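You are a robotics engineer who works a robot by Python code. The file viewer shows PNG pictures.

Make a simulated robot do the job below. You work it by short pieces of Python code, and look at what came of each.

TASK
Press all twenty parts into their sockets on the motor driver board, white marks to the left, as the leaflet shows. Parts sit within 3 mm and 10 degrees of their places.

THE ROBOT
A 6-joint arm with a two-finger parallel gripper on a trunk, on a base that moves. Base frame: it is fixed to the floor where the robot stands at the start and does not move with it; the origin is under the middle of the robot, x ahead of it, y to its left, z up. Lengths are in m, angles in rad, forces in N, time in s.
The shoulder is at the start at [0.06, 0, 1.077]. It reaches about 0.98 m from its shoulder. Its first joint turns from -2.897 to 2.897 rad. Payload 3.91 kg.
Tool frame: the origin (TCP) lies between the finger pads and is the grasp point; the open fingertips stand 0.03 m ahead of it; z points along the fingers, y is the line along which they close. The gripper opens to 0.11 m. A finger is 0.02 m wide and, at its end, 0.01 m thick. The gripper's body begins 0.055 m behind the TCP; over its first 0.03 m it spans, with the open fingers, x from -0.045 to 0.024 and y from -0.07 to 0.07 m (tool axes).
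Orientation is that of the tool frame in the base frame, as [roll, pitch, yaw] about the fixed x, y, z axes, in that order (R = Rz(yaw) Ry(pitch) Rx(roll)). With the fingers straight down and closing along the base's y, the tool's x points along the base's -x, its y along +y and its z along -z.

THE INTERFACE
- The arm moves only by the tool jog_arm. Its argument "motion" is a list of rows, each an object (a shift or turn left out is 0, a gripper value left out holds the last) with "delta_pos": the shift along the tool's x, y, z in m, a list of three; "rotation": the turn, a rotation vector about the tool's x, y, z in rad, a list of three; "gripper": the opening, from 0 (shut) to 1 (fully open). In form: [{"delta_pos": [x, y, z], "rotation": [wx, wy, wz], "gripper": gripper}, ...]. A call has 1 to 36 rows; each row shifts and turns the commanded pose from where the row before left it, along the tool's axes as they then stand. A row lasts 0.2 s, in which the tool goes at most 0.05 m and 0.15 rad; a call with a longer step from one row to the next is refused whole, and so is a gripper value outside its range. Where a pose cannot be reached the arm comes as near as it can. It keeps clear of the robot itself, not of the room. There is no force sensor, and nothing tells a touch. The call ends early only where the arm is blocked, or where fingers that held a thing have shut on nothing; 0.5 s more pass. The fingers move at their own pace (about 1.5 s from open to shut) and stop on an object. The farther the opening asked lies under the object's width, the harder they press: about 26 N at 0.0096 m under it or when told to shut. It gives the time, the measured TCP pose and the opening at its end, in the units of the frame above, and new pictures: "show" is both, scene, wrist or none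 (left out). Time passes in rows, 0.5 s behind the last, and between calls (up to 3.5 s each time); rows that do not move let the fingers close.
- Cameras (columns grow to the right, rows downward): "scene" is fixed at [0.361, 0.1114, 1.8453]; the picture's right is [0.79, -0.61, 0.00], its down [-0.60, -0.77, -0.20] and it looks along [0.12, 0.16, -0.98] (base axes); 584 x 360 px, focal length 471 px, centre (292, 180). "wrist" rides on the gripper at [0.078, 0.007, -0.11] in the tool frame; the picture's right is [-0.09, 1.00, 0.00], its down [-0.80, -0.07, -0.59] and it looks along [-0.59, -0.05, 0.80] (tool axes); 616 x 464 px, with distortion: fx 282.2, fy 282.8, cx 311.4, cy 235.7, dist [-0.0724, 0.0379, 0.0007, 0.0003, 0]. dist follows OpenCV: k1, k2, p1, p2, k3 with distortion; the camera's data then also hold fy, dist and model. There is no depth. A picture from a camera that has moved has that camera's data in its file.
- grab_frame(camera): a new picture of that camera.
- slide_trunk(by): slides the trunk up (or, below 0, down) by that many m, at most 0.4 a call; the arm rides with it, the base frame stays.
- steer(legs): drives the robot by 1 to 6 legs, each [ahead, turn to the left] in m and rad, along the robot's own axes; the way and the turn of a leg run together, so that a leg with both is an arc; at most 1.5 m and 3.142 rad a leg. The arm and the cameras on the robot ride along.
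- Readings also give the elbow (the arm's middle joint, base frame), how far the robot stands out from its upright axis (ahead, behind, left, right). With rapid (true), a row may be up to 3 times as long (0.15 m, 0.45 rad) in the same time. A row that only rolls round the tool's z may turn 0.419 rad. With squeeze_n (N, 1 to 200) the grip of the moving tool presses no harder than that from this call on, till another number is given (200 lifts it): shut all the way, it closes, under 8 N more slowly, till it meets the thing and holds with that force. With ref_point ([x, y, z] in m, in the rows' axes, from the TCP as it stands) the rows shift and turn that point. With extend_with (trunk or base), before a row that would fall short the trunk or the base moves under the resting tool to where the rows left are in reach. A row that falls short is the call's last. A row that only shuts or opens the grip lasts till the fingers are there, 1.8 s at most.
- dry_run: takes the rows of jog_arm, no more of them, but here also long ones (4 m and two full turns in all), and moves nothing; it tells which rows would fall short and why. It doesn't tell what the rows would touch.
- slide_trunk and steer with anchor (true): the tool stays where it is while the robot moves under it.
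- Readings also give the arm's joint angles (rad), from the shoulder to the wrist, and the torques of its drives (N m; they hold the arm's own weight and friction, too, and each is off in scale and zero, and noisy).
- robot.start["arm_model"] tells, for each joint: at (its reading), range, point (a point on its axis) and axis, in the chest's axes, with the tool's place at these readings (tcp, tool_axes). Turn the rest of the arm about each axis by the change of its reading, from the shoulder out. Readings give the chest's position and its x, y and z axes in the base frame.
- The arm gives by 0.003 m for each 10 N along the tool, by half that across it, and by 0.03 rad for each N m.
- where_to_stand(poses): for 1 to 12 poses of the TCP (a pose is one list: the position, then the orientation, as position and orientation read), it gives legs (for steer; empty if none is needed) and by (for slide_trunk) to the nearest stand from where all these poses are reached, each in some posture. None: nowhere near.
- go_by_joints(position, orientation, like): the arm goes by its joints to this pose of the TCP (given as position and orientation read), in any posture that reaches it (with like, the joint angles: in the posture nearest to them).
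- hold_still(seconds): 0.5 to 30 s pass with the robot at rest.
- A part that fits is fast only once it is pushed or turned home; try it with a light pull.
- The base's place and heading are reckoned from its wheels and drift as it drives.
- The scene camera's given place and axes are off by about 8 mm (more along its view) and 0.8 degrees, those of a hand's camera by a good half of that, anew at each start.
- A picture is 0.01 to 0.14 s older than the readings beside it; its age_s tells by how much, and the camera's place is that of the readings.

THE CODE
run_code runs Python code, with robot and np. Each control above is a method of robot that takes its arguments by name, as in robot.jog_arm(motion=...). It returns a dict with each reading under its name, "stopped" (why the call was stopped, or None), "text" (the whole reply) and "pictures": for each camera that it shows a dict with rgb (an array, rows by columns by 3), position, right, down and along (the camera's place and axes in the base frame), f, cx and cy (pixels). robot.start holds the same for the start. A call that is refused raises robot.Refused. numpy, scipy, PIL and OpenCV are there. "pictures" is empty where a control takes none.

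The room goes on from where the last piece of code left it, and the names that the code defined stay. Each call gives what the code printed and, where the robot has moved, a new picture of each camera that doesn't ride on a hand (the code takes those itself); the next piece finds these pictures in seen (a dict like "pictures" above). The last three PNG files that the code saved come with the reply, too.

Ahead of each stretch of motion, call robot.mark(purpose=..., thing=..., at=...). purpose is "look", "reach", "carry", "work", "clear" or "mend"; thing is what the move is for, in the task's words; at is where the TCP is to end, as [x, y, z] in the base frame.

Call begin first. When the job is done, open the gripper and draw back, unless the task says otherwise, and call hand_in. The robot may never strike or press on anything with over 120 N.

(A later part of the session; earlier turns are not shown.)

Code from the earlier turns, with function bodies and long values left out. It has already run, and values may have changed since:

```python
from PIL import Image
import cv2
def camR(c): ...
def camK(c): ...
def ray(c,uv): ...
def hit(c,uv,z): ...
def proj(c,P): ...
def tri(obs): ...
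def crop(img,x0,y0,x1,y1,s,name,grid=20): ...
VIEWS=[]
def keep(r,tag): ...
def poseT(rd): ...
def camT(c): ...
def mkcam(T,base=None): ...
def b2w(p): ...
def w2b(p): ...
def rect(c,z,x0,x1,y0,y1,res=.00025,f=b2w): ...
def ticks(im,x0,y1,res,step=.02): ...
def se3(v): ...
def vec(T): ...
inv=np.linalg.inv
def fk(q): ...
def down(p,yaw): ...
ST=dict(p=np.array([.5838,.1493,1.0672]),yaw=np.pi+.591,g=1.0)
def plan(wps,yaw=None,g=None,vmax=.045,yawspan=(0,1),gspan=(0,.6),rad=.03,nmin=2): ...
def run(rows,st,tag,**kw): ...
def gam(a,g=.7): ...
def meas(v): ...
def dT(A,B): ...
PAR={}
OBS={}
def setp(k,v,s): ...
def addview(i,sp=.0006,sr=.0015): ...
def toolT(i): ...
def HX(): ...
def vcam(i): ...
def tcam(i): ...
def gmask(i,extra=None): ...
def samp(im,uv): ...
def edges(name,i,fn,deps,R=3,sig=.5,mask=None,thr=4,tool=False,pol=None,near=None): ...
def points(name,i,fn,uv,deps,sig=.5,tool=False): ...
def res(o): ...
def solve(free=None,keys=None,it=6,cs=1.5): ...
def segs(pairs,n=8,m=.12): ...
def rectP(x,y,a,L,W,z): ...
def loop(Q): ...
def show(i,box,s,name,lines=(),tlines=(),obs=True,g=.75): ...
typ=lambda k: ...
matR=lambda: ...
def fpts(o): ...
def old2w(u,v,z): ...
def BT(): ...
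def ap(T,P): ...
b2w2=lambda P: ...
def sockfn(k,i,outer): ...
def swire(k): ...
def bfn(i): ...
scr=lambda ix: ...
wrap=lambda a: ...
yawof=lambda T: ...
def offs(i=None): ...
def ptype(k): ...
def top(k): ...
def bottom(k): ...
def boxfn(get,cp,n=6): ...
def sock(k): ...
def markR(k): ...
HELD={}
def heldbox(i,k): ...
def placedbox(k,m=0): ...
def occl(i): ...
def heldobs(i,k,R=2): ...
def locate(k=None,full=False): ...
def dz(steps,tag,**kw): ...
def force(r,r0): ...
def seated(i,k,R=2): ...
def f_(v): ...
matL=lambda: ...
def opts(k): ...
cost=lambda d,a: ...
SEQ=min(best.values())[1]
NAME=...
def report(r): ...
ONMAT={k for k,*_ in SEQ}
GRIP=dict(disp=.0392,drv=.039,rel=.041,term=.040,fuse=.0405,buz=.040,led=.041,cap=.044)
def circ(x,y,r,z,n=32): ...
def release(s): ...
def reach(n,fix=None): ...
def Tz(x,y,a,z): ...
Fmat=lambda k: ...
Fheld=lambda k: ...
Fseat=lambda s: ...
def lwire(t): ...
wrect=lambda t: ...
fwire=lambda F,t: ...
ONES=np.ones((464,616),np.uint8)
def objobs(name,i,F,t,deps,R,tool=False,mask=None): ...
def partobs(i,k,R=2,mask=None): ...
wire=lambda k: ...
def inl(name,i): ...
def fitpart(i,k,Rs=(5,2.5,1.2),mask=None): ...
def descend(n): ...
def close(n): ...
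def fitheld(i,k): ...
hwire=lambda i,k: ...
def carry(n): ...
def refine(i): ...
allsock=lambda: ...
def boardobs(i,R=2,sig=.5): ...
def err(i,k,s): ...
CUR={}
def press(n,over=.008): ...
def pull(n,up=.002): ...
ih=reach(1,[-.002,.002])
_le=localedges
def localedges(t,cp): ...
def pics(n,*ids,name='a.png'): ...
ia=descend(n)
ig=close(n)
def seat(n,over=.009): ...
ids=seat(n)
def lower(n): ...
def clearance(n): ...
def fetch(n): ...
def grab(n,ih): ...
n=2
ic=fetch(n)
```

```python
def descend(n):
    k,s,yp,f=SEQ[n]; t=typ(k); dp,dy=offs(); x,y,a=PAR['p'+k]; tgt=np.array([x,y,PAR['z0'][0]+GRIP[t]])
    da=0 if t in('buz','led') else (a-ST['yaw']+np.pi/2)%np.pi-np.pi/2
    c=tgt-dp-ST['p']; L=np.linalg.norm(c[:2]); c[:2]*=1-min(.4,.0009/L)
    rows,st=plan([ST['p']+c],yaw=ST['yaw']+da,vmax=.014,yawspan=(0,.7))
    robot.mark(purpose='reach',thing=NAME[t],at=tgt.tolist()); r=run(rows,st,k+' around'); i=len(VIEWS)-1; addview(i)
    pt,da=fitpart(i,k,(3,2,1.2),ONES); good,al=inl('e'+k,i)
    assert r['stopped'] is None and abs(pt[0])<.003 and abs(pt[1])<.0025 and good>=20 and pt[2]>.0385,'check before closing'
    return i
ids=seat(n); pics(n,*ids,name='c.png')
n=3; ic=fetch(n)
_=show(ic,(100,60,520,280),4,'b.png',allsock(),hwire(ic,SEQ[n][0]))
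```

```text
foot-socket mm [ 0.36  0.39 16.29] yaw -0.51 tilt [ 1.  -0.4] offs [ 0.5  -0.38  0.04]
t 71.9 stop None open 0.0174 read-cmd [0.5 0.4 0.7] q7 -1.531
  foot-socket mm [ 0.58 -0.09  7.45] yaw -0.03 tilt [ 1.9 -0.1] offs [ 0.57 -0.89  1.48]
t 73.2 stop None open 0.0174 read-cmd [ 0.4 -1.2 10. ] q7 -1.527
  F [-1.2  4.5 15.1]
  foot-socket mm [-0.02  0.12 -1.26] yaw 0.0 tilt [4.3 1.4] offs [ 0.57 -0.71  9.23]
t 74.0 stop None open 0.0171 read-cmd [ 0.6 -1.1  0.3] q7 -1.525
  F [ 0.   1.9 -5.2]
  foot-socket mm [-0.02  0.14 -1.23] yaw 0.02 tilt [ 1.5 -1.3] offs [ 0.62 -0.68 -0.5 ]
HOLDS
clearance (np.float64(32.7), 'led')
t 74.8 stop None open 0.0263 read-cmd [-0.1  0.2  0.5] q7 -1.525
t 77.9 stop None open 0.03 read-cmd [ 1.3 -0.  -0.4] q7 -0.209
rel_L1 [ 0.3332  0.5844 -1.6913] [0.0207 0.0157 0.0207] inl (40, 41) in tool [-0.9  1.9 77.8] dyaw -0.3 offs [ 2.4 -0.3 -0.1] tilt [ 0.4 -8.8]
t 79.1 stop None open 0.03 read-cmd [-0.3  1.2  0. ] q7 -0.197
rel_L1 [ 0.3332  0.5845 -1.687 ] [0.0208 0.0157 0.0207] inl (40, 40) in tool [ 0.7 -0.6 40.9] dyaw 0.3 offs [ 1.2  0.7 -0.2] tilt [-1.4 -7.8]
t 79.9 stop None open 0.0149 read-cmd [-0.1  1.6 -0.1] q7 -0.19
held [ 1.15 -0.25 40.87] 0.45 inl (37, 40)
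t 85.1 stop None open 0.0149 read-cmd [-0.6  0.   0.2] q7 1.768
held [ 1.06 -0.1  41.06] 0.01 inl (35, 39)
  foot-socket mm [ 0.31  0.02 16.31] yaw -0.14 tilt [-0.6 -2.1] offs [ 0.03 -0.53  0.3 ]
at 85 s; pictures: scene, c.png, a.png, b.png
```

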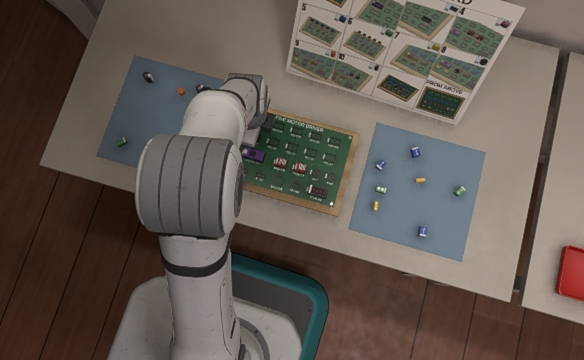

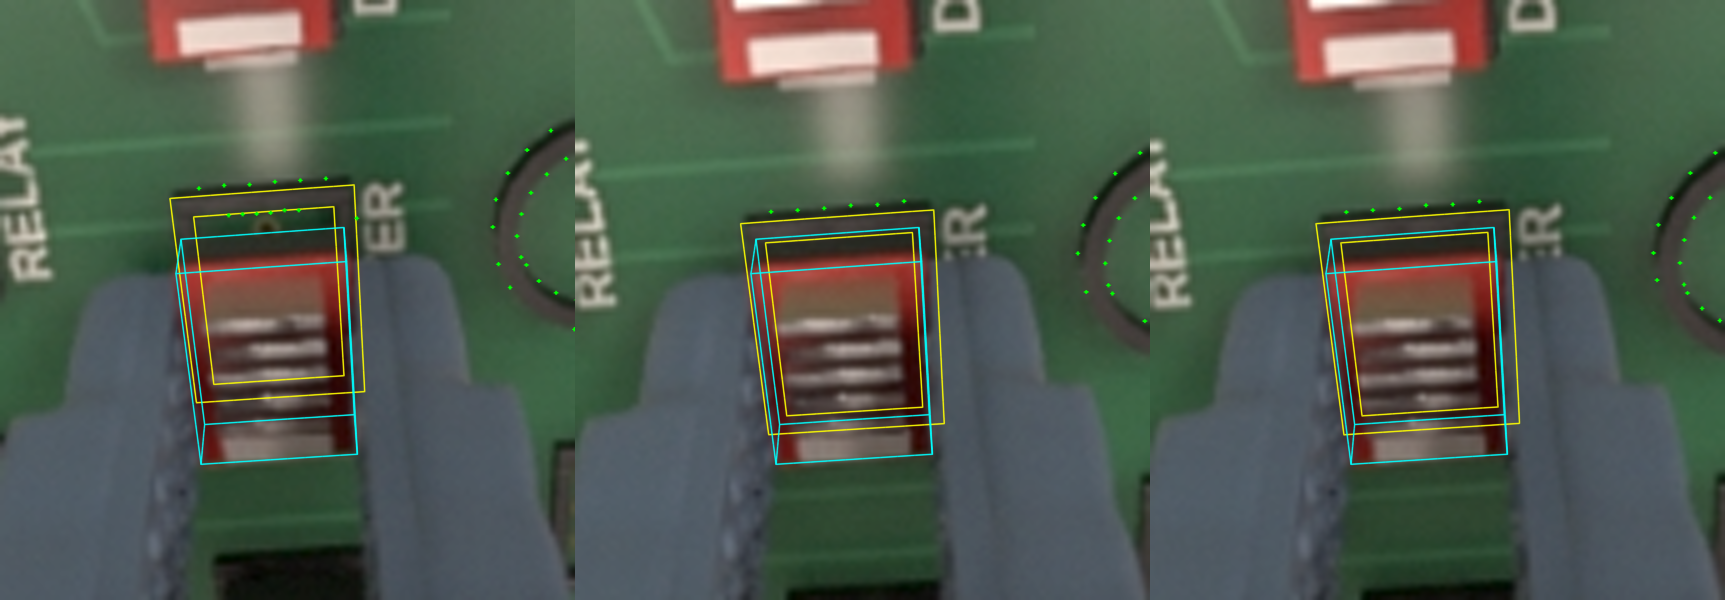

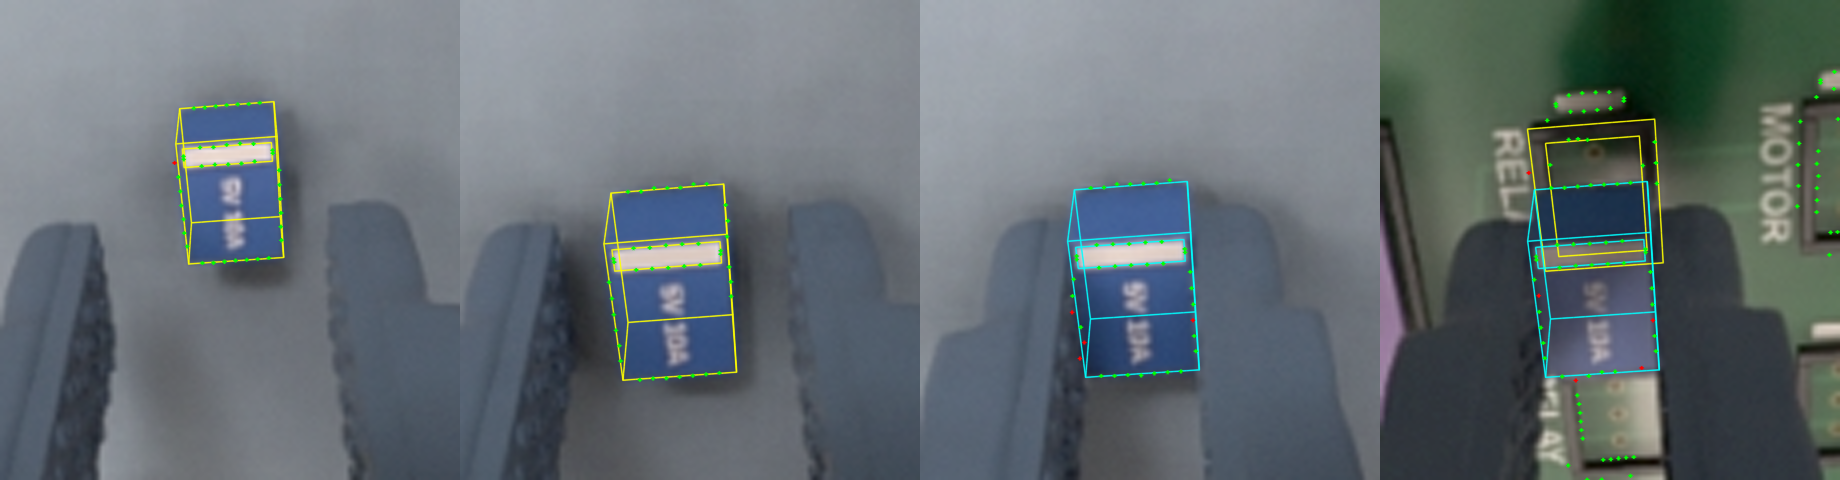

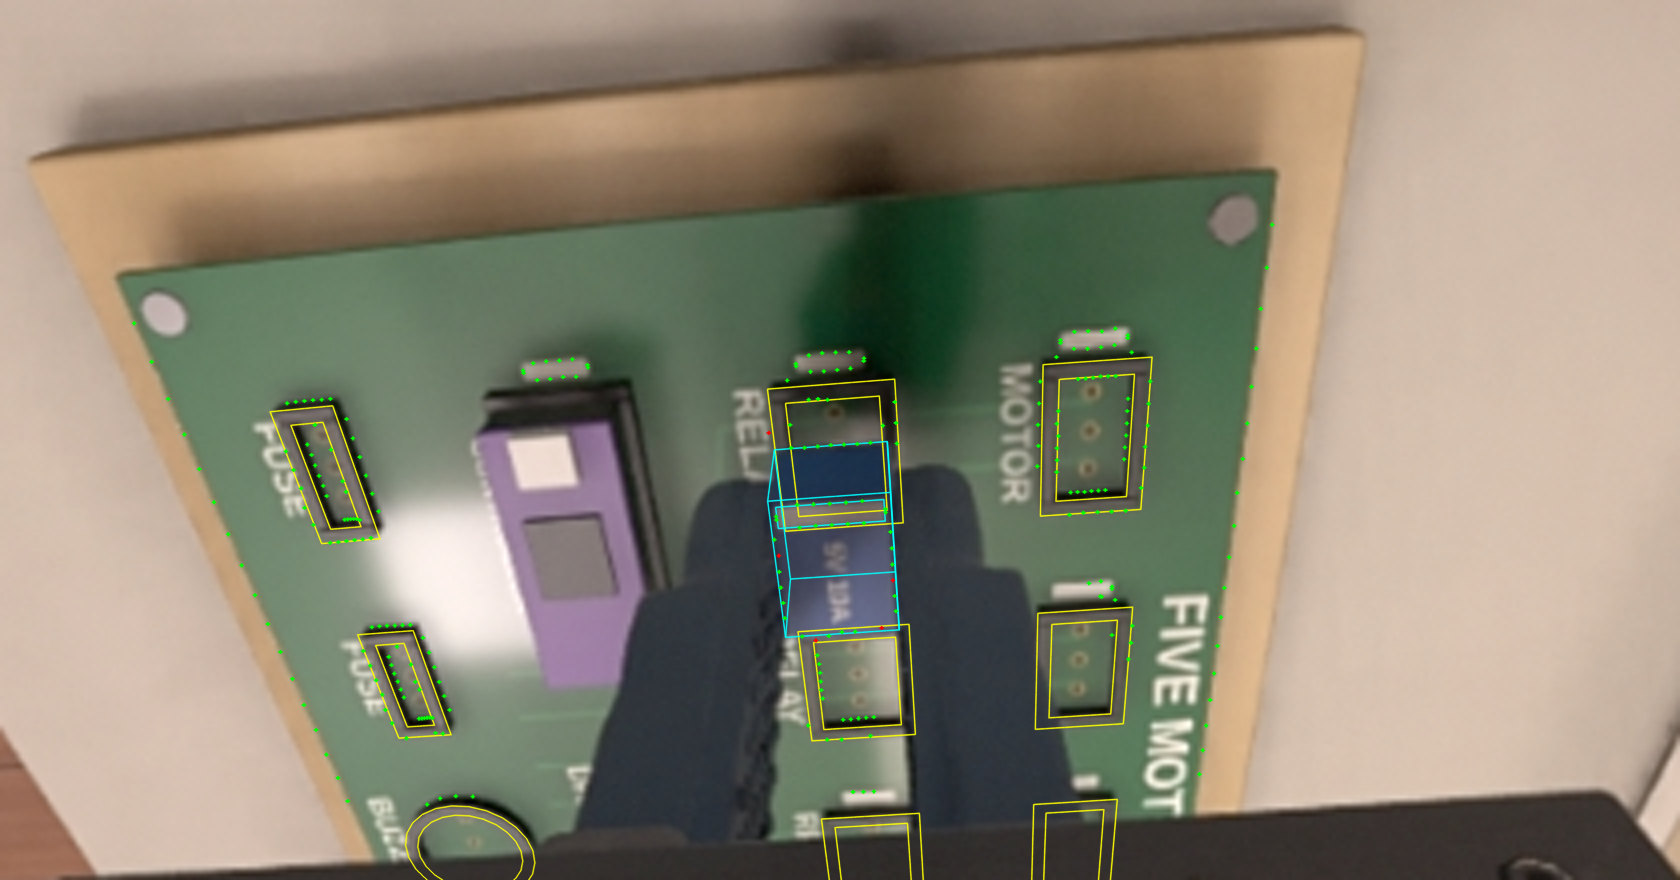

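```python
def spring(s):
    j=[q for q,v in enumerate(VIEWS) if v['tag']==s+' released'][-1]; addview(j)
    for R in(3,2,1.2): boardobs(j,R); solve(['v%d'%j],it=3)
    print(s,'hand sprang on release mm',((toolT(j)[:3,3]-toolT(j-1)[:3,3])*1e3).round(2),'pull N',force(VIEWS[j-1]['rd'],VIEWS[j]['rd']))
for s in('disp','drv_2','drv_1'): spring(s)
def pull(n,up=.002):
    k,s,yp,f=SEQ[n]; oz=offs(CUR['i0'])[0][2]; D=CUR['zfree']+CUR['ep'][2]+up+max(0,oz-.0004)-ST['p'][2]
    r=dz([D*.5,D*.35,D*.15],k+' pull'); F=force(r,CUR['r0']); print('  F',F); i=locate(k); e,ea=err(i,k,s)
    ok=e[2]-CUR['ep'][2]<.0004; print('HOLDS' if ok else 'CAME FREE'); CUR['ok']=ok; return i
ids=seat(n); pics(n,*ids,name='c.png')
n=4; ic=fetch(n); spring(SEQ[n-1][1])
```

```text
disp hand sprang on release mm [-0.19 -0.67  2.53] pull N [-3.3  2.6 -6.9]
drv_2 hand sprang on release mm [0.45 0.1  2.3 ] pull N [ 0.1  0.3 -5.2]
drv_1 hand sprang on release mm [0.11 0.14 0.95] pull N [ 0.4  0.7 -3.4]
  foot-socket mm [ 0.31  0.02 16.31] yaw -0.14 tilt [-0.6 -2.1] offs [ 0.03 -0.53  0.3 ]
t 85.9 stop None open 0.0149 read-cmd [ 1.1 -0.4  0.5] q7 1.768
  foot-socket mm [0.16 1.49 6.09] yaw -0.13 tilt [-2.  0.] offs [1.28 0.27 0.38]
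t 87.0 stop None open 0.0149 read-cmd [ 1.1 -0.1  8.2] q7 1.765
  F [-0.8  2.7 15.5]
  foot-socket mm [-0.02 -0.07 -1.49] yaw -0.12 tilt [-1.2  2.4] offs [0.94 0.06 7.89]
t 87.8 stop None open 0.0149 read-cmd [ 1.1 -0.  -1.3] q7 1.766
  F [ 0.2 -0.8 -1.3]
  foot-socket mm [-0.02 -0.08 -1.47] yaw -0.13 tilt [-0.9  1. ] offs [ 0.93  0.08 -1.61]
HOLDS
clearance (np.float64(2.4), 'buz')
t 88.6 stop None open 0.0239 read-cmd [ 0.9 -1.4  0.5] q7 1.766
t 90.4 stop None open 0.0298 read-cmd [ 0.9  0.3 -0.5] q7 2.377
rel_L2 [0.4054 0.4917 1.8479] [0.0208 0.0157 0.0207] inl (38, 41) in tool [ 1.8 -1.2 77.3] dyaw 1.4 offs [ 1.8 -0.4 -0.4] tilt [ 3.7 -1.2]
t 91.6 stop None open 0.0298 read-cmd [0.3 0.  0. ] q7 2.36
rel_L2 [0.4055 0.4917 1.8567] [0.0208 0.0156 0.0207] inl (35, 41) in tool [ 0.6 -0.2 40.9] dyaw 0.8 offs [ 1.6 -0.4 -0.5] tilt [ 4.8 -0.6]
t 92.4 stop None open 0.015 read-cmd [ 0.4  0.1 -0.2] q7 2.36
held [ 0.57 -0.1  40.93] 0.19 inl (37, 39)
t 94.7 stop None open 0.015 read-cmd [ 0.1 -1.3 -0.7] q7 1.669
held [ 0.69 -0.1  41.  ] -0.07 inl (40, 41)
  foot-socket mm [ 0.34 -0.7  15.75] yaw -0.44 tilt [-4.5  4.1] offs [-0.25 -1.13 -0.38]
rel_1 hand sprang on release mm [0.22 0.14 1.95] pull N [ 0.   0.7 -3.8]
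at 95 s; pictures: scene, c.png, a.png
```

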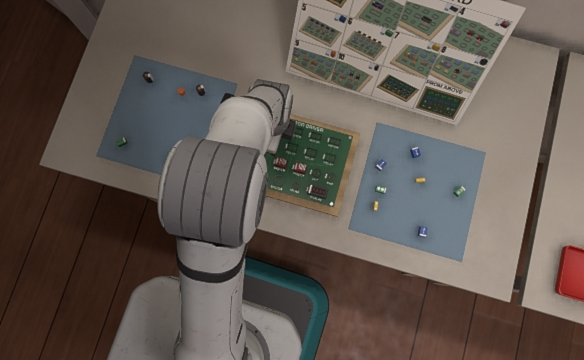

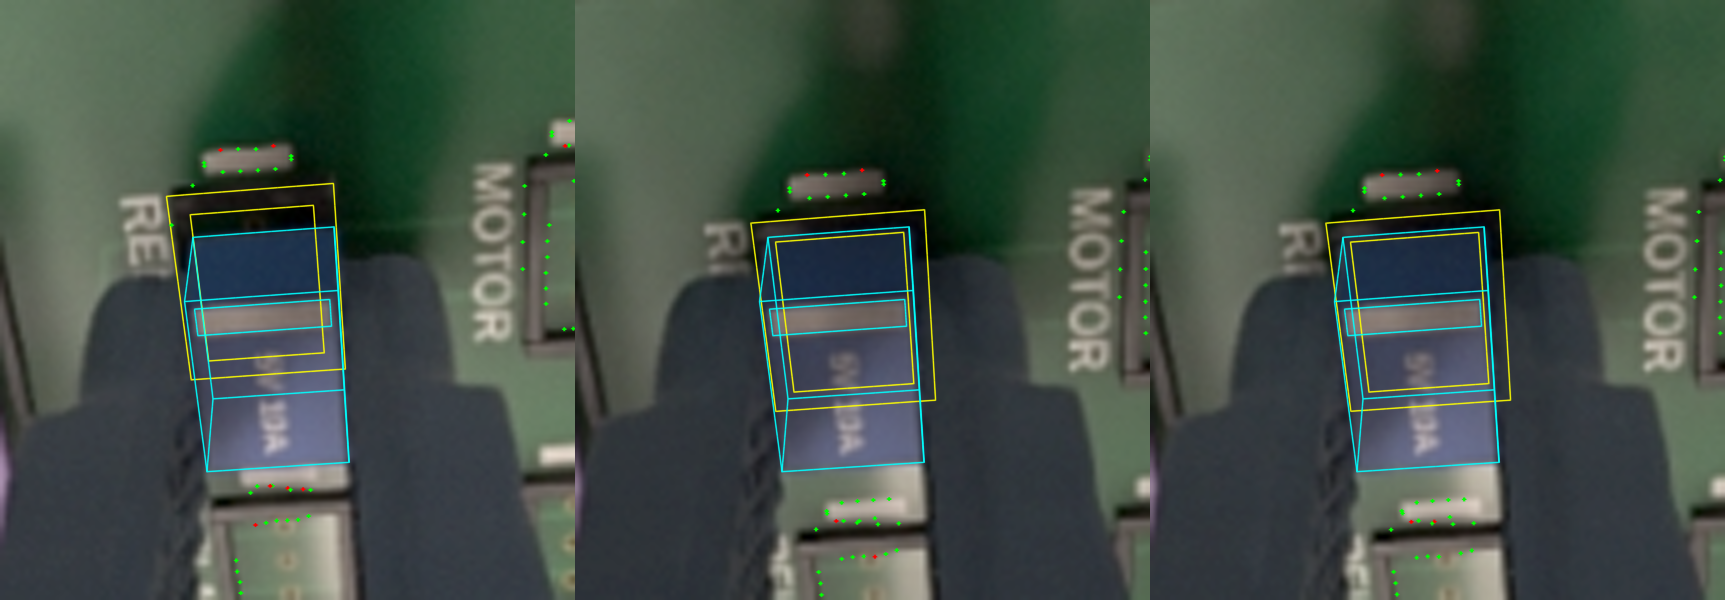

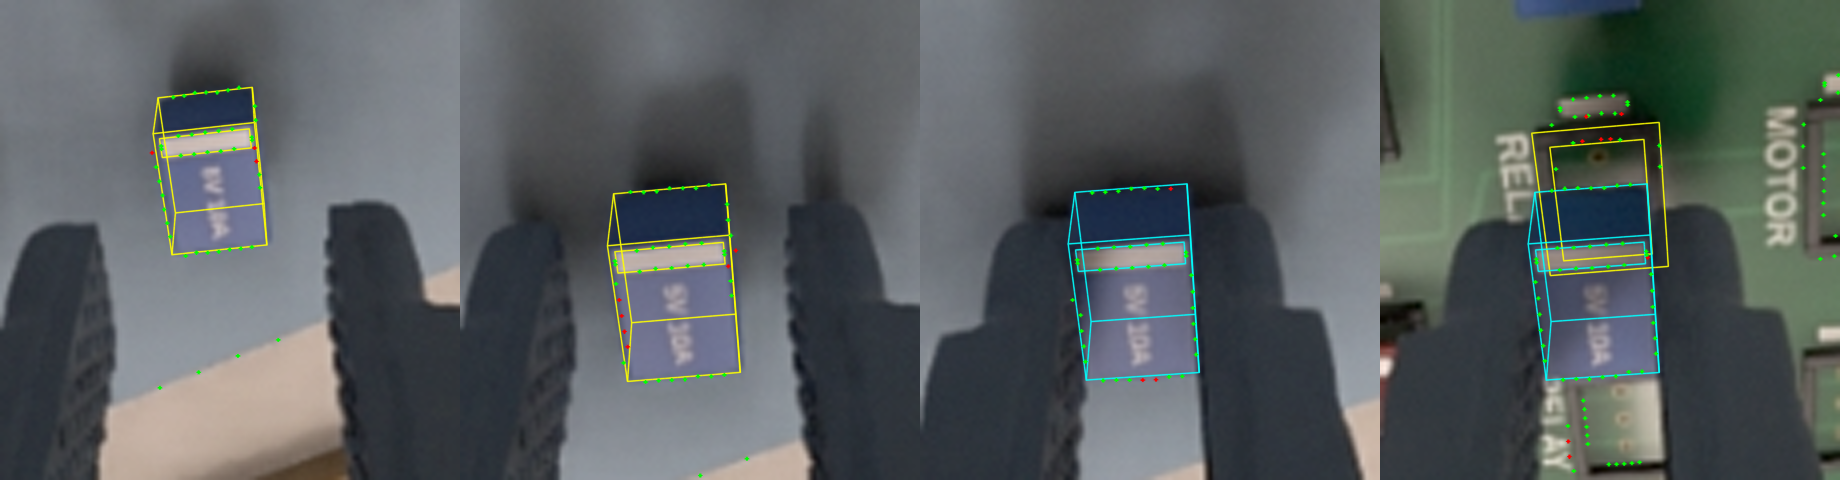

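```python
def step():
    global n,ic
    try: ids=seat(n)
    except AssertionError:
        pics(n,len(VIEWS)-2,len(VIEWS)-1,name='c.png'); raise
    pics(n,*ids,name='c.png'); assert CUR['ok']
    n+=1; ic=fetch(n); spring(SEQ[n-1][1])
step()
```

```text
foot-socket mm [ 0.34 -0.7  15.75] yaw -0.44 tilt [-4.5  4.1] offs [-0.25 -1.13 -0.38]
t 95.5 stop None open 0.015 read-cmd [-0.1 -2.   0.8] q7 1.66
  foot-socket mm [0.19 0.17 6.4 ] yaw 0.05 tilt [-5.2  4.1] offs [ 0.14 -0.94  0.02]
t 96.8 stop None open 0.015 read-cmd [-0.5 -1.2  7.1] q7 1.677
  F [ 1.6  1.5 13.7]
  foot-socket mm [ 0.17 -0.09 -1.68] yaw 0.01 tilt [-0.5 -0.4] offs [ 0.06 -1.07  7.34]
t 97.9 stop None open 0.015 read-cmd [-0.2 -0.7  0.8] q7 1.667
  F [-1.2  0.9 -1.4]
  foot-socket mm [0.12 0.09 1.66] yaw 0.03 tilt [-3.1  1.4] offs [ 0.21 -0.95  1.35]
CAME FREE
Traceback (most recent call last):
  File "code43", line 9, in <module>
    step()
    ~~~~^^
  File "code43", line 7, in step
    pics(n,*ids,name='c.png'); assert CUR['ok']
                                      ~~~^^^^^^
AssertionError
at 98 s; pictures: scene, c.png
```

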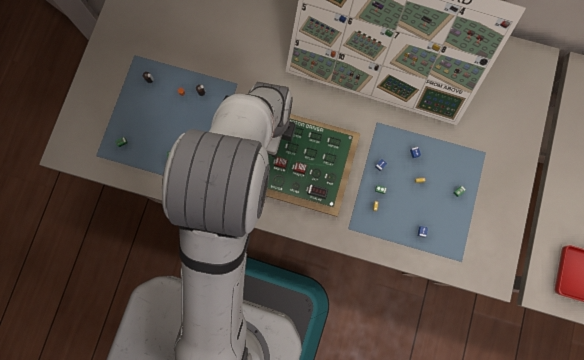

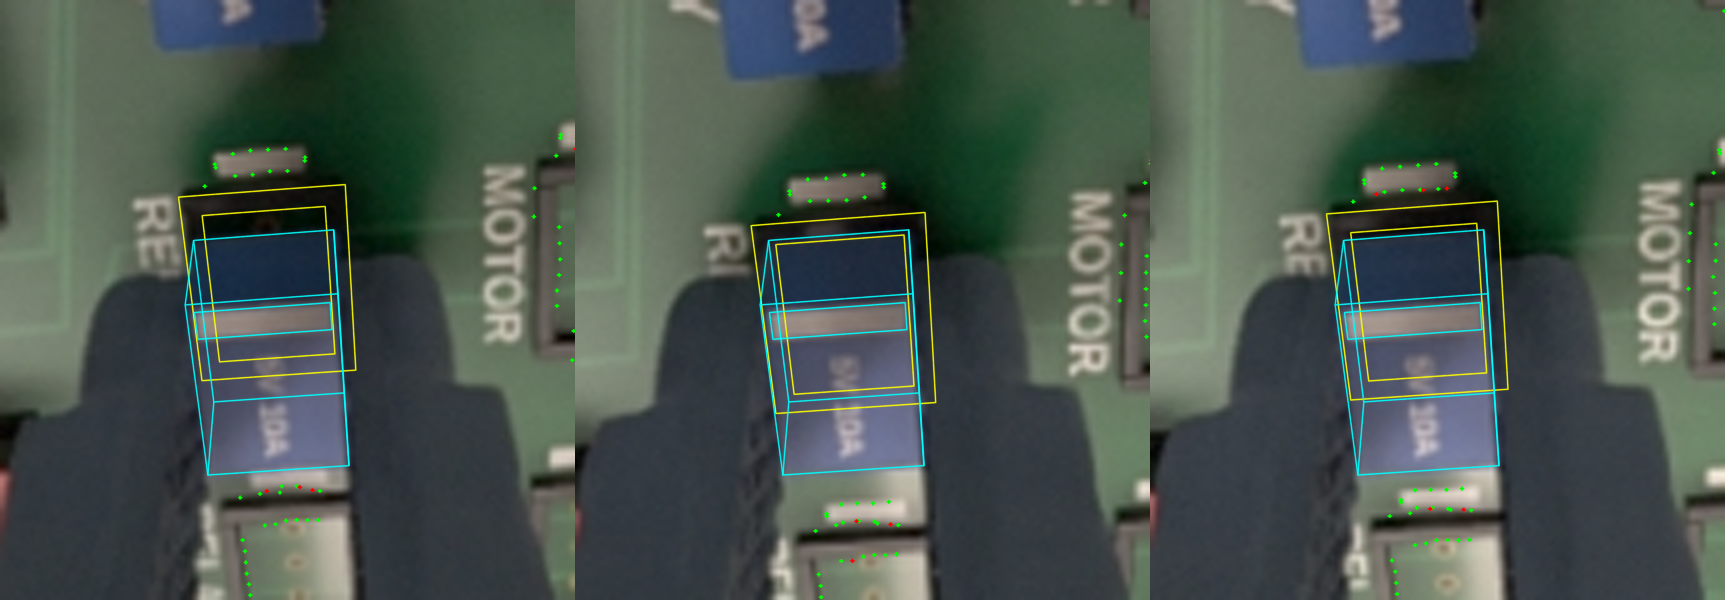

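```python
def pull(n,up=.0014):
    k,s,yp,f=SEQ[n]; oz=offs(CUR['i0'])[0][2]; D=CUR['zfree']+CUR['ep'][2]+up+(oz-.0004)*.7-ST['p'][2]
    r=dz([D*.42,D*.33,D*.17,D*.08],k+' pull'); F=force(r,CUR['r0']); print('  F',F); i=locate(k); e,ea=err(i,k,s)
    ok=e[2]-CUR['ep'][2]<.0002; print('HOLDS' if ok else 'CAME FREE'); CUR['ok']=ok; return i
def reseat(n,over=.012):
    k,s,yp,f=SEQ[n]; e,ea=err(len(VIEWS)-1,k,s); up=.018-e[2]
    robot.mark(purpose='mend',thing=NAME[typ(k)],at=(ST['p']-e).tolist())
    r=dz([up*.3,up*.45,up*.25,-.003,-.006,-.003],k+' low'); i=locate(k); fitheld(i,k); e,ea=err(i,k,s); CUR.update(r0=r,i0=i,e=e,ea=ea,zfree=ST['p'][2]-e[2])
    ip=press(n,over); assert CUR['ep'][2]<-.0007; iq=pull(n); pics(n,i,ip,iq,name='c.png')
reseat(n)
```

```text
foot-socket mm [0.12 0.09 1.66] yaw 0.03 tilt [-3.1  1.4] offs [ 0.21 -0.95  1.35]
t 99.5 stop None open 0.015 read-cmd [0.8 0.3 0.5] q7 1.669
held [ 0.66 -0.13 41.07] 0.19 inl (37, 40)
  foot-socket mm [0.03 0.97 4.47] yaw -0.24 tilt [-4.6  0.5] offs [ 0.89 -0.31 -0.12]
t 100.8 stop None open 0.015 read-cmd [ 1.2 -0.6 10. ] q7 1.674
  F [ 1.8  0.7 21. ]
  foot-socket mm [ 0.2  -0.12 -1.73] yaw -0.25 tilt [-0.1  1.2] offs [ 0.7  -0.66 10.15]
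t 101.7 stop None open 0.015 read-cmd [ 1.3 -0.5 -1.3] q7 1.676
  F [ 2.9 -3.6  0.1]
  foot-socket mm [ 0.2  -0.12 -1.71] yaw -0.25 tilt [-1.4 -0.6] offs [ 0.71 -0.64 -1.13]
HOLDS
at 102 s; pictures: scene, c.png
```

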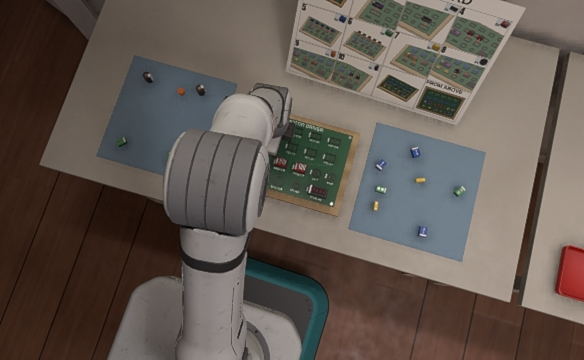

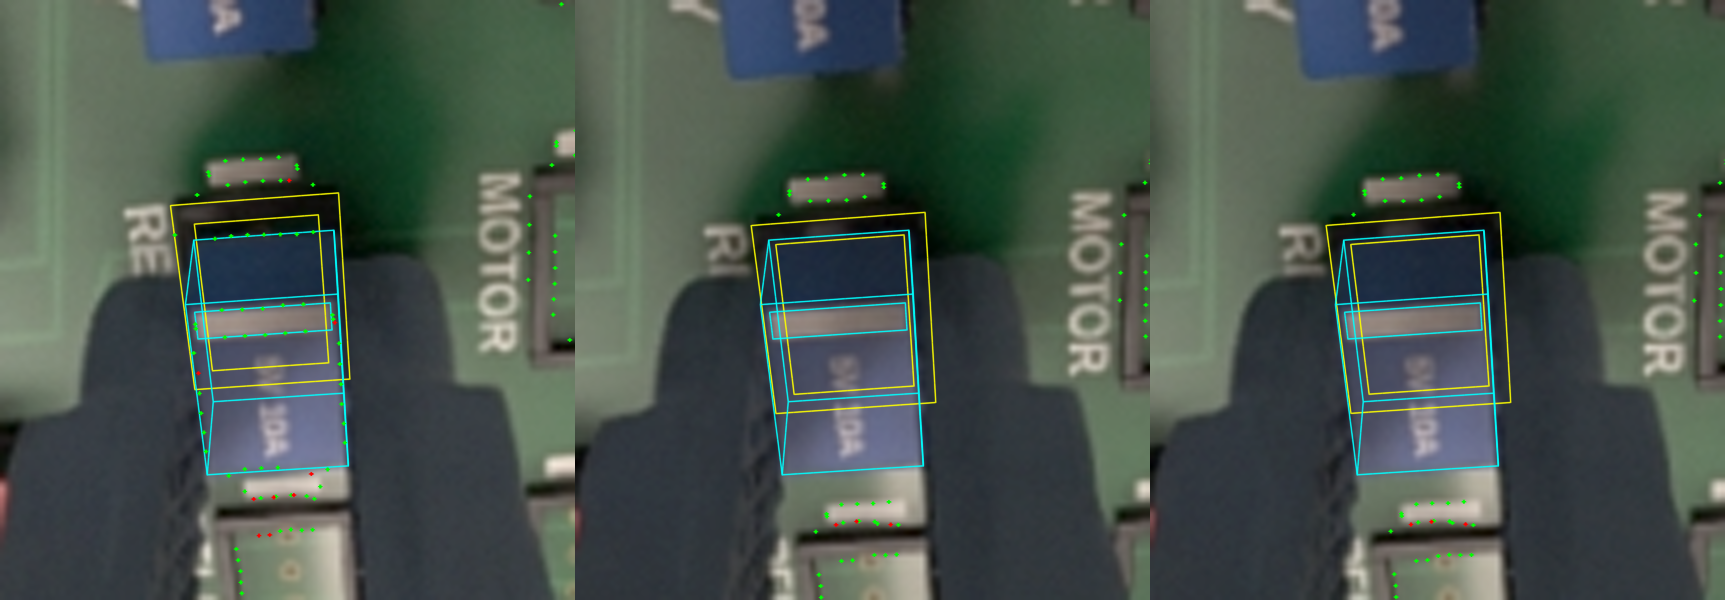

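```python
def pull(n,up=.0014):
    k,s,yp,f=SEQ[n]; oz=np.mean([offs(CUR['i0'])[0][2],offs(ic)[0][2],.0004]); D=offs(CUR['ip'])[0][2]-np.clip(oz-up,-.0017,-.0005)
    r=dz([D*.42,D*.33,D*.17,D*.08],k+' pull'); F=force(r,CUR['r0']); print('  F',F); i=locate(k); e,ea=err(i,k,s)
    ok=np.linalg.norm(e-CUR['ep'])<.00015; print('HOLDS' if ok else 'CAME FREE'); CUR['ok']=ok; return i
def seatfit(i,s,z=-.0017):
    setp('q'+s,[0,0,0,z],[.002,.002,.05,.00003])
    for R in(2,1.2): objobs('q'+s,i,Fseat(s),typ(s),['q'+s],R,mask=ONES); solve(['q'+s],keys=[('q'+s,i),('q'+s+'w',i)],it=3)
    for nm in('q'+s,'q'+s+'w'): OBS.pop((nm,i),None)
    return np.r_[PAR['q'+s][:2]*1e3,np.degrees(PAR['q'+s][2])].round(2)
def spring(s):
    j=[q for q,v in enumerate(VIEWS) if v['tag']==s+' released'][-1]; addview(j)
    for R in(3,2,1.2): boardobs(j,R); solve(['v%d'%j],it=3)
    print(s,'hand sprang on release mm',((ap(toolT(j),[0,0,.03])-ap(toolT(j-1),[0,0,.03]))@BT()[:3,:3]*1e3).round(2),'pull N',force(VIEWS[j-1]['rd'],VIEWS[j]['rd']),'seat before/after',seatfit(j-1,s),seatfit(j,s))
n+=1; ic=fetch(n)
for s in('disp','drv_2','drv_1','rel_1','rel_2'): spring(s)
```

```text
clearance (np.float64(76.5), 'fuse2')
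t 102.7 stop None open 0.0238 read-cmd [ 0.8  0.2 -0. ] q7 1.676
t 106.4 stop None open 0.0297 read-cmd [-2.3 -1.5 -1.4] q7 -0.791
rel_R3 [ 0.6362 -0.0058 -2.4623] [0.0208 0.0155 0.0208] inl (40, 40) in tool [-2.4 -0.3 76. ] dyaw 0.1 offs [-2.  -1.1 -1.7] tilt [ 1.9 -2.6]
t 107.6 stop None open 0.0297 read-cmd [-2.2 -0.9 -0.4] q7 -0.787
rel_R3 [ 0.6362 -0.0058 -2.4628] [0.0208 0.0156 0.0208] inl (40, 40) in tool [-0.8  0.  41.6] dyaw 0.1 offs [-1.9 -1.1 -1.1] tilt [ 1.8 -2.3]
t 108.4 stop None open 0.0149 read-cmd [-1.1 -0.5 -0.4] q7 -0.787
held [-0.51 -0.17 41.69] 0.22 inl (40, 41)
t 112.0 stop None open 0.0149 read-cmd [ 0.1  1.7 -0.8] q7 1.492
held [-0.72 -0.07 41.9 ] 0.08 inl (40, 40)
  foot-socket mm [-0.93  0.81 15.21] yaw -0.53 tilt [ 1.5 -0.2] offs [-0.1   1.04 -0.77]
disp hand sprang on release mm [ 0.68 -0.44  2.53] pull N [-3.3  2.6 -6.9] seat before/after [-0.32 -0.42 -0.  ] [-0.63 -0.27  0.15]
drv_2 hand sprang on release mm [0.18 0.43 2.3 ] pull N [ 0.1  0.3 -5.2] seat before/after [-0.5   0.15 -0.09] [-0.13  0.19  0.29]
drv_1 hand sprang on release mm [-0.03  0.19  0.95] pull N [ 0.4  0.7 -3.4] seat before/after [-0.44  0.14 -0.37] [-0.39 -0.02 -0.08]
rel_1 hand sprang on release mm [-0.01  0.21  1.95] pull N [ 0.   0.7 -3.8] seat before/after [ 0.2  -0.06 -0.12] [ 0.18 -0.16 -0.26]
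rel_2 hand sprang on release mm [-0.65  0.87  1.28] pull N [ 3.  -3.  -0.6] seat before/after [ 0.26 -0.07 -0.24] [ 0.21 -0.35 -1.46]
at 112 s; pictures: scene, a.png
```

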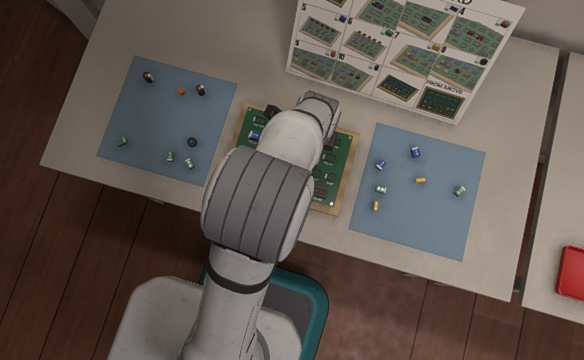

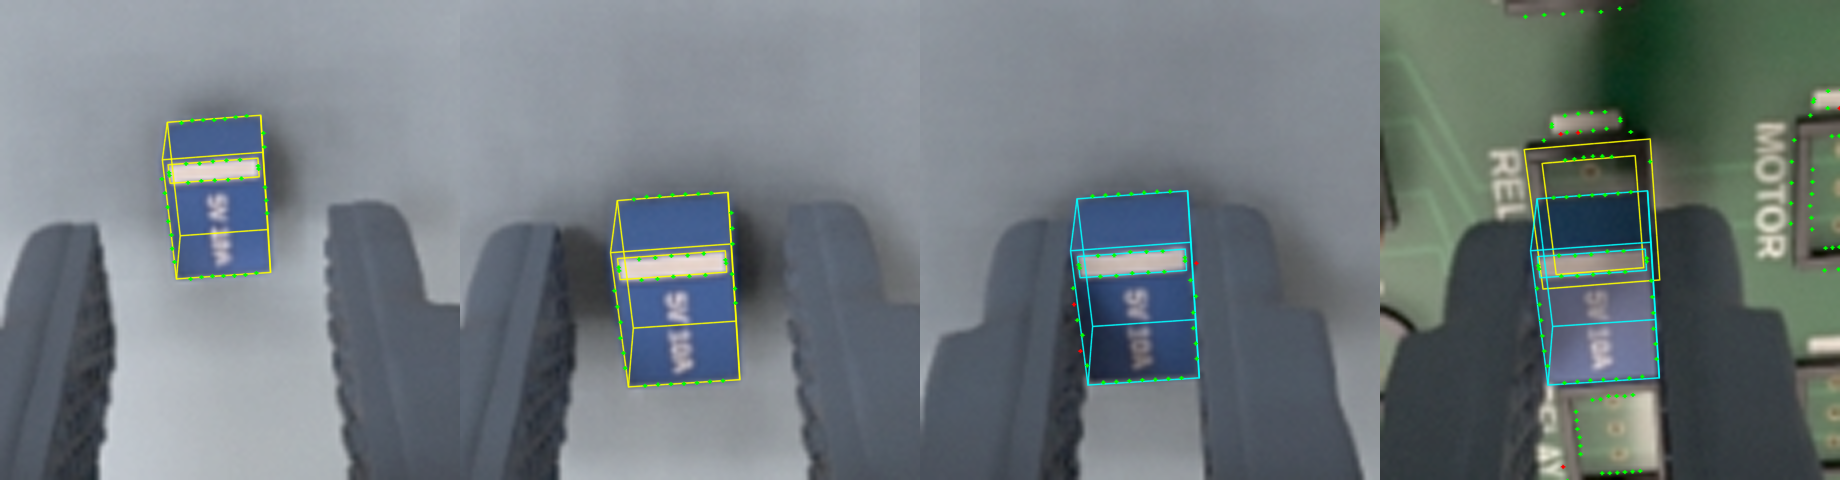

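```python
def topimg(i,s,m=.003,res=.0001):
    t=typ(s); L,W,H=PAR[t]; x,y=PAR['s'+s]
    return rect(vcam(i),H-.0017,x-L/2-m,x+L/2+m,y-W/2-m,y+W/2+m,res,b2w2)
def moved(s,i,j):
    A,B=topimg(i,s),topimg(j,s); f=lambda a:(lambda g:(g-cv2.GaussianBlur(g,(0,0),10)))(np.log(a.astype(np.float32).mean(2)+5))
    mk=np.zeros(A.shape[:2],np.uint8); mk[42:-42,24:-24]=1
    cc,Wm=cv2.findTransformECC(f(A),f(B),np.eye(2,3,dtype=np.float32),cv2.MOTION_EUCLIDEAN,(3,100,1e-6),mk,3)
    c=np.array([A.shape[1]/2,A.shape[0]/2,1]); print(s,'moved mm',((Wm@c-c[:2])*.1).round(2),'deg',np.degrees(Wm[1,0]).round(2),'cc',round(cc,2)); return np.vstack([A,B])
ims=[]
for s in('disp','drv_2','drv_1','rel_1','rel_2'):
    j=[q for q,v in enumerate(VIEWS) if v['tag']==s+' released'][-1]; a=moved(s,j-1,j); ims.append(np.pad(a,((0,540-len(a)),(0,4),(0,0))))
Image.fromarray(gam(np.hstack(ims))).save('a.png')
```

```text
disp moved mm [-0.51 -0.01] deg 0.18 cc 0.93
drv_2 moved mm [ 0.55 -0.46] deg -0.19 cc 0.83
drv_1 moved mm [ 0.03 -0.19] deg -0.05 cc 0.86
rel_1 moved mm [-0.01 -0.03] deg -0.58 cc 0.94
rel_2 moved mm [-0.02  0.03] deg -0.21 cc 0.95
at 112 s; pictures: a.png
```

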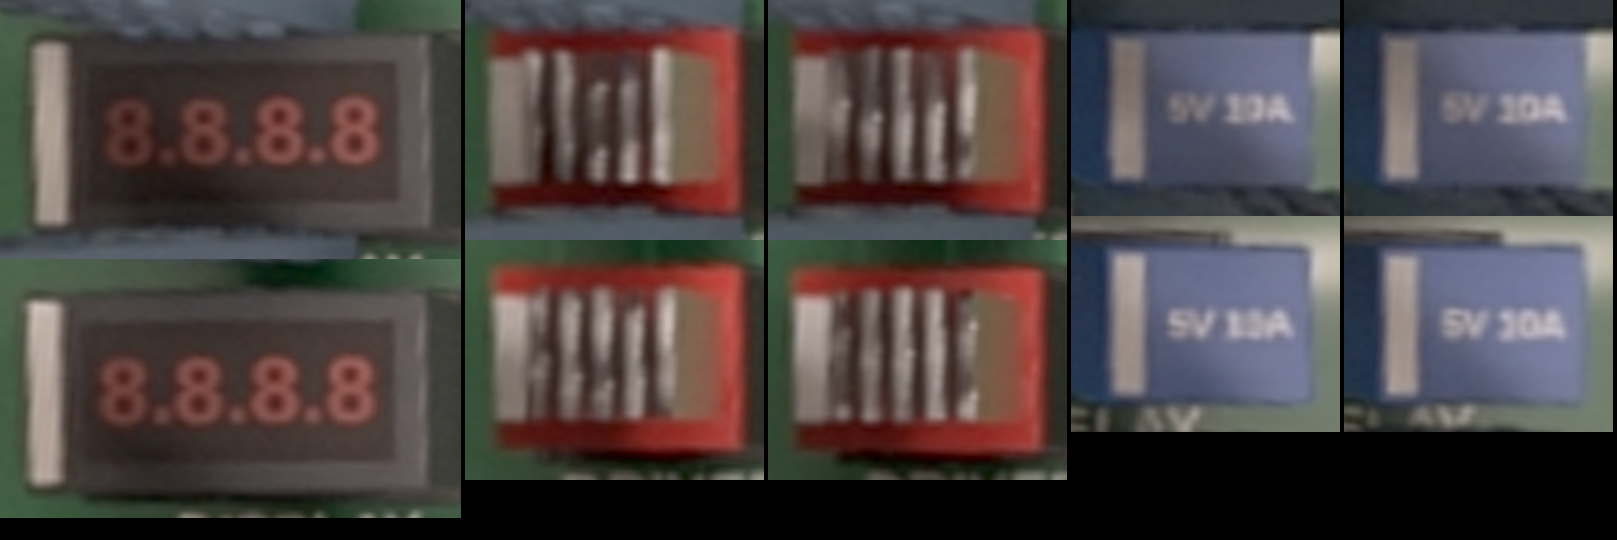

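```python
def reloc(j):
    addview(j)
    for R in(3,2,1.2,1.2): boardobs(j,R); solve(['v%d'%j],it=4)
    rr=np.concatenate([res(o) for kk,o in OBS.items() if kk[1]==j and 'B' in o['deps']]); return round(float(np.median(np.abs(rr))),2),len(rr),VIEWS[j]['cam']['age_s']
ims=[]
for s in('disp','drv_2'):
    j=[q for q,v in enumerate(VIEWS) if v['tag']==s+' released'][-1]
    print([reloc(q) for q in(j-2,j-1,j)]); moved(s,j-2,j-1); moved(s,j-1,j)
    ims.append(np.vstack([topimg(q,s,.016,.00008)[130:-130] for q in(j-1,j)]))
Image.fromarray(gam(np.hstack([np.pad(a,((0,800-len(a)),(0,4),(0,0))) for a in ims]))).save('a.png')
for q,v in enumerate(VIEWS):
    if v['tag'] in('drv1 over drv_2','drv1 low','drv2 over drv_1','drv2 low','drv2 press','rel_R3 over rel_4'):
        print(v['tag'],[(s,seatfit(q,s)) for s in (['disp'] if v['tag'][:4]=='drv1' else ['drv_2'] if v['tag'][:4]=='drv2' else['drv_1','drv_2'])])
```

```text
[(0.4, 335, 0.043), (0.4, 336, 0.028), (0.4, 325, 0.03)]
disp moved mm [-0.02 -0.02] deg 0.02 cc 0.98
disp moved mm [-0.46  0.02] deg 0.2 cc 0.93
[(0.4, 520, 0.053), (0.4, 520, 0.055), (0.39, 506, 0.023)]
drv_2 moved mm [ 0.01 -0.02] deg -0.02 cc 0.99
drv_2 moved mm [ 0.55 -0.46] deg -0.18 cc 0.83
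drv1 over drv_2 [('disp', array([-0.53, -0.71,  0.37]))]
drv1 low [('disp', array([-0.54, -0.76,  0.45]))]
drv2 over drv_1 [('drv_2', array([0.22, 0.09, 0.11]))]
drv2 low [('drv_2', array([0.18, 0.09, 0.04]))]
drv2 press [('drv_2', array([0.23, 0.09, 0.21]))]
rel_R3 over rel_4 [('drv_1', array([ 0.34, -0.38, -0.43])), ('drv_2', array([ 0.47, -0.04,  0.39]))]
at 112 s; pictures: a.png
```

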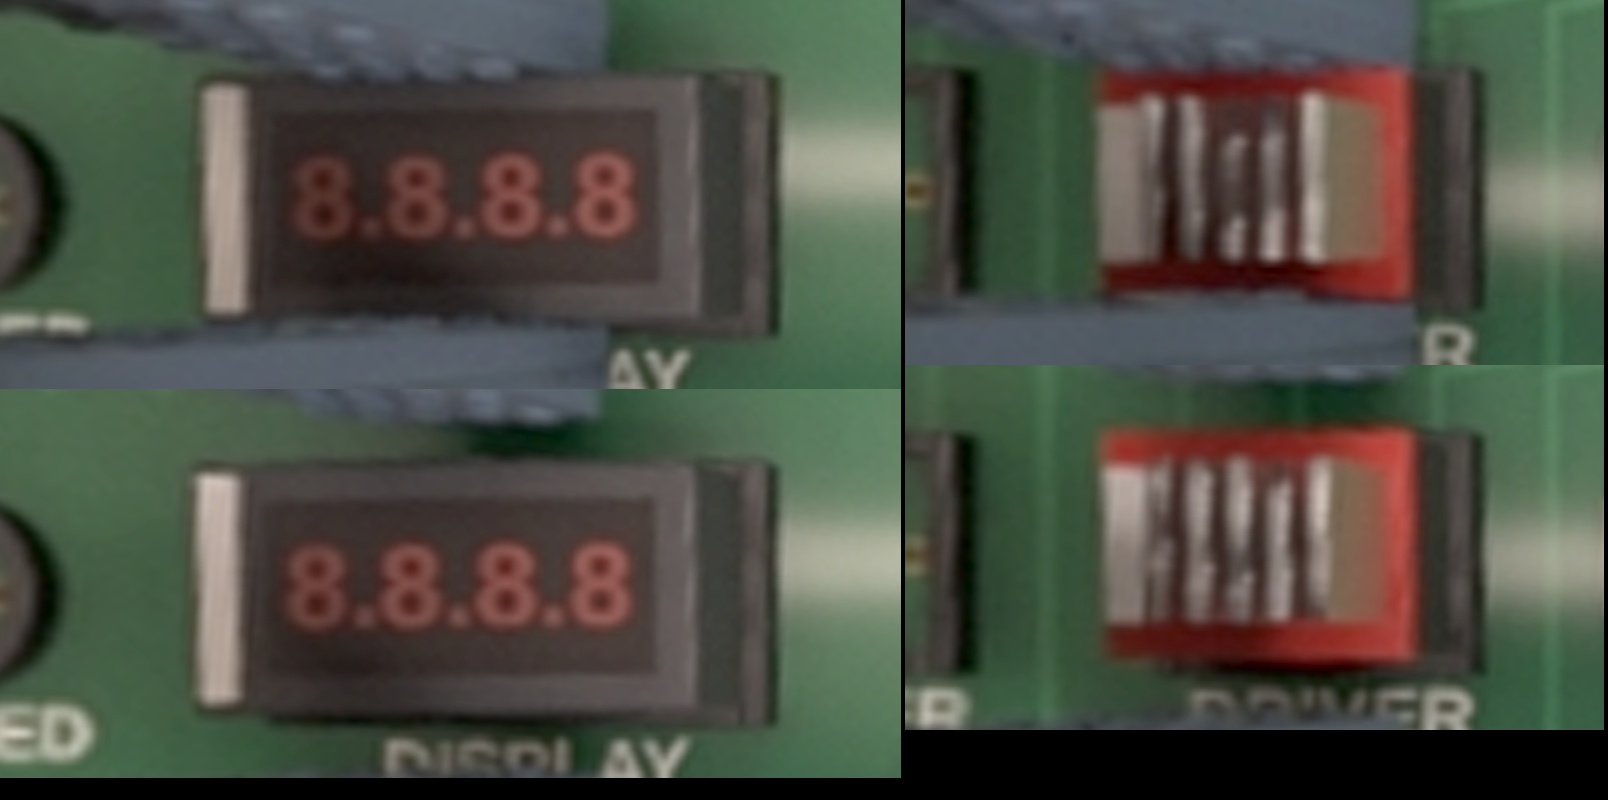

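```python
j=[q for q,v in enumerate(VIEWS) if v['tag']=='ctrl released'][-1]
print([reloc(q) for q in(j-2,j-1,j)]); moved('ctrl',j-2,j-1); moved('ctrl',j-1,j); print((toolT(j)[:3,3]-toolT(j-1)[:3,3])*1e3)
jh=[q for q,v in enumerate(VIEWS) if v['tag']=='ctrl higher'][-1]; reloc(jh); reloc(jh+1); moved('ctrl',jh,jh+1); moved('ctrl',jh+1,j-1); moved('ctrl',jh,j)
Image.fromarray(gam(np.vstack([topimg(q,'ctrl',.016,.00008)[130:-130] for q in(jh,j-1,j)]))).save('a.png')
def pull(n,up=.0012):
    k,s,yp,f=SEQ[n]; oz=np.mean([offs(CUR['i0'])[0][2],offs(ic)[0][2],.0005]); D=offs(CUR['ip'])[0][2]-np.clip(oz-up,-.0013,-.0004)
    r=dz([D*.42,D*.33,D*.17,D*.08],k+' pull'); F=force(r,CUR['r0']); print('  F',F); i=locate(k); e,ea=err(i,k,s)
    ok=np.linalg.norm(e-CUR['ep'])<.00015; print('HOLDS' if ok else 'CAME FREE'); CUR['ok']=ok; return i
def letgo(n):
    k,s=SEQ[n][:2]; assert CUR['ok']; r=release(s); assert r['opening']>PAR[typ(s)][1]+.004; j=len(VIEWS)-1; spring(s)
    try: a=moved(s,j-1,j)
    except cv2.error: a=np.vstack([topimg(j-1,s),topimg(j,s)]); print('no match')
    b=np.hstack([show(q,(255,125,370,245),4,None,swire(s) if q<j else (),hwire(q,k) if q<j else (),q<j) for q in(CUR['i0'],j-1,j)])
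    Image.fromarray(np.hstack([b,cv2.resize(gam(a),(a.shape[1]*480//a.shape[0],480))])).save('c.png')
ids=seat(n); letgo(n)
```

```text
[(0.39, 327, 0.029), (0.39, 321, 0.031), (0.39, 311, 0.033)]
ctrl moved mm [ 0.01 -0.04] deg -0.08 cc 0.98
ctrl moved mm [-0.01  0.12] deg 0.45 cc 0.89
[ 0.7139 -0.0462  1.687 ]
ctrl moved mm [-0.02  0.  ] deg -0.28 cc 0.9
ctrl moved mm [ 0.01 -0.03] deg -0.12 cc 0.98
ctrl moved mm [-0.03  0.04] deg -0.02 cc 0.93
  foot-socket mm [-0.93  0.81 15.21] yaw -0.53 tilt [ 1.5 -0.2] offs [-0.1   1.04 -0.77]
t 112.7 stop None open 0.0149 read-cmd [-0.8 -0.  -0.3] q7 1.482
  foot-socket mm [-0.52  0.1   6.35] yaw -0.02 tilt [ 1.5 -0.6] offs [-0.37  1.1  -0.42]
t 114.0 stop None open 0.0149 read-cmd [0.6 1.3 6.8] q7 1.471
  F [-3.2  1.4 13.4]
  foot-socket mm [-0.27 -0.05 -1.84] yaw 0.04 tilt [2.6 2.2] offs [-0.53  1.16  6.74]
t 115.0 stop None open 0.0151 read-cmd [ 0.7  1.4 -1.2] q7 1.471
  F [-5.2 -0.7 -2.9]
  foot-socket mm [-0.27 -0.05 -1.83] yaw 0.06 tilt [-0.3  0.5] offs [-0.5   1.18 -1.29]
HOLDS
t 115.9 stop None open 0.0241 read-cmd [ 0.7 -1.1  1. ] q7 1.466
rel_4 hand sprang on release mm [2.01 0.03 1.36] pull N [-5.6  0.4 -4.6] seat before/after [ 0.23 -0.09 -0.06] [ 0.14 -0.15 -0.36]
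rel_4 moved mm [-0.06 -0.01] deg -0.17 cc 0.94
at 116 s; pictures: scene, a.png, c.png
```

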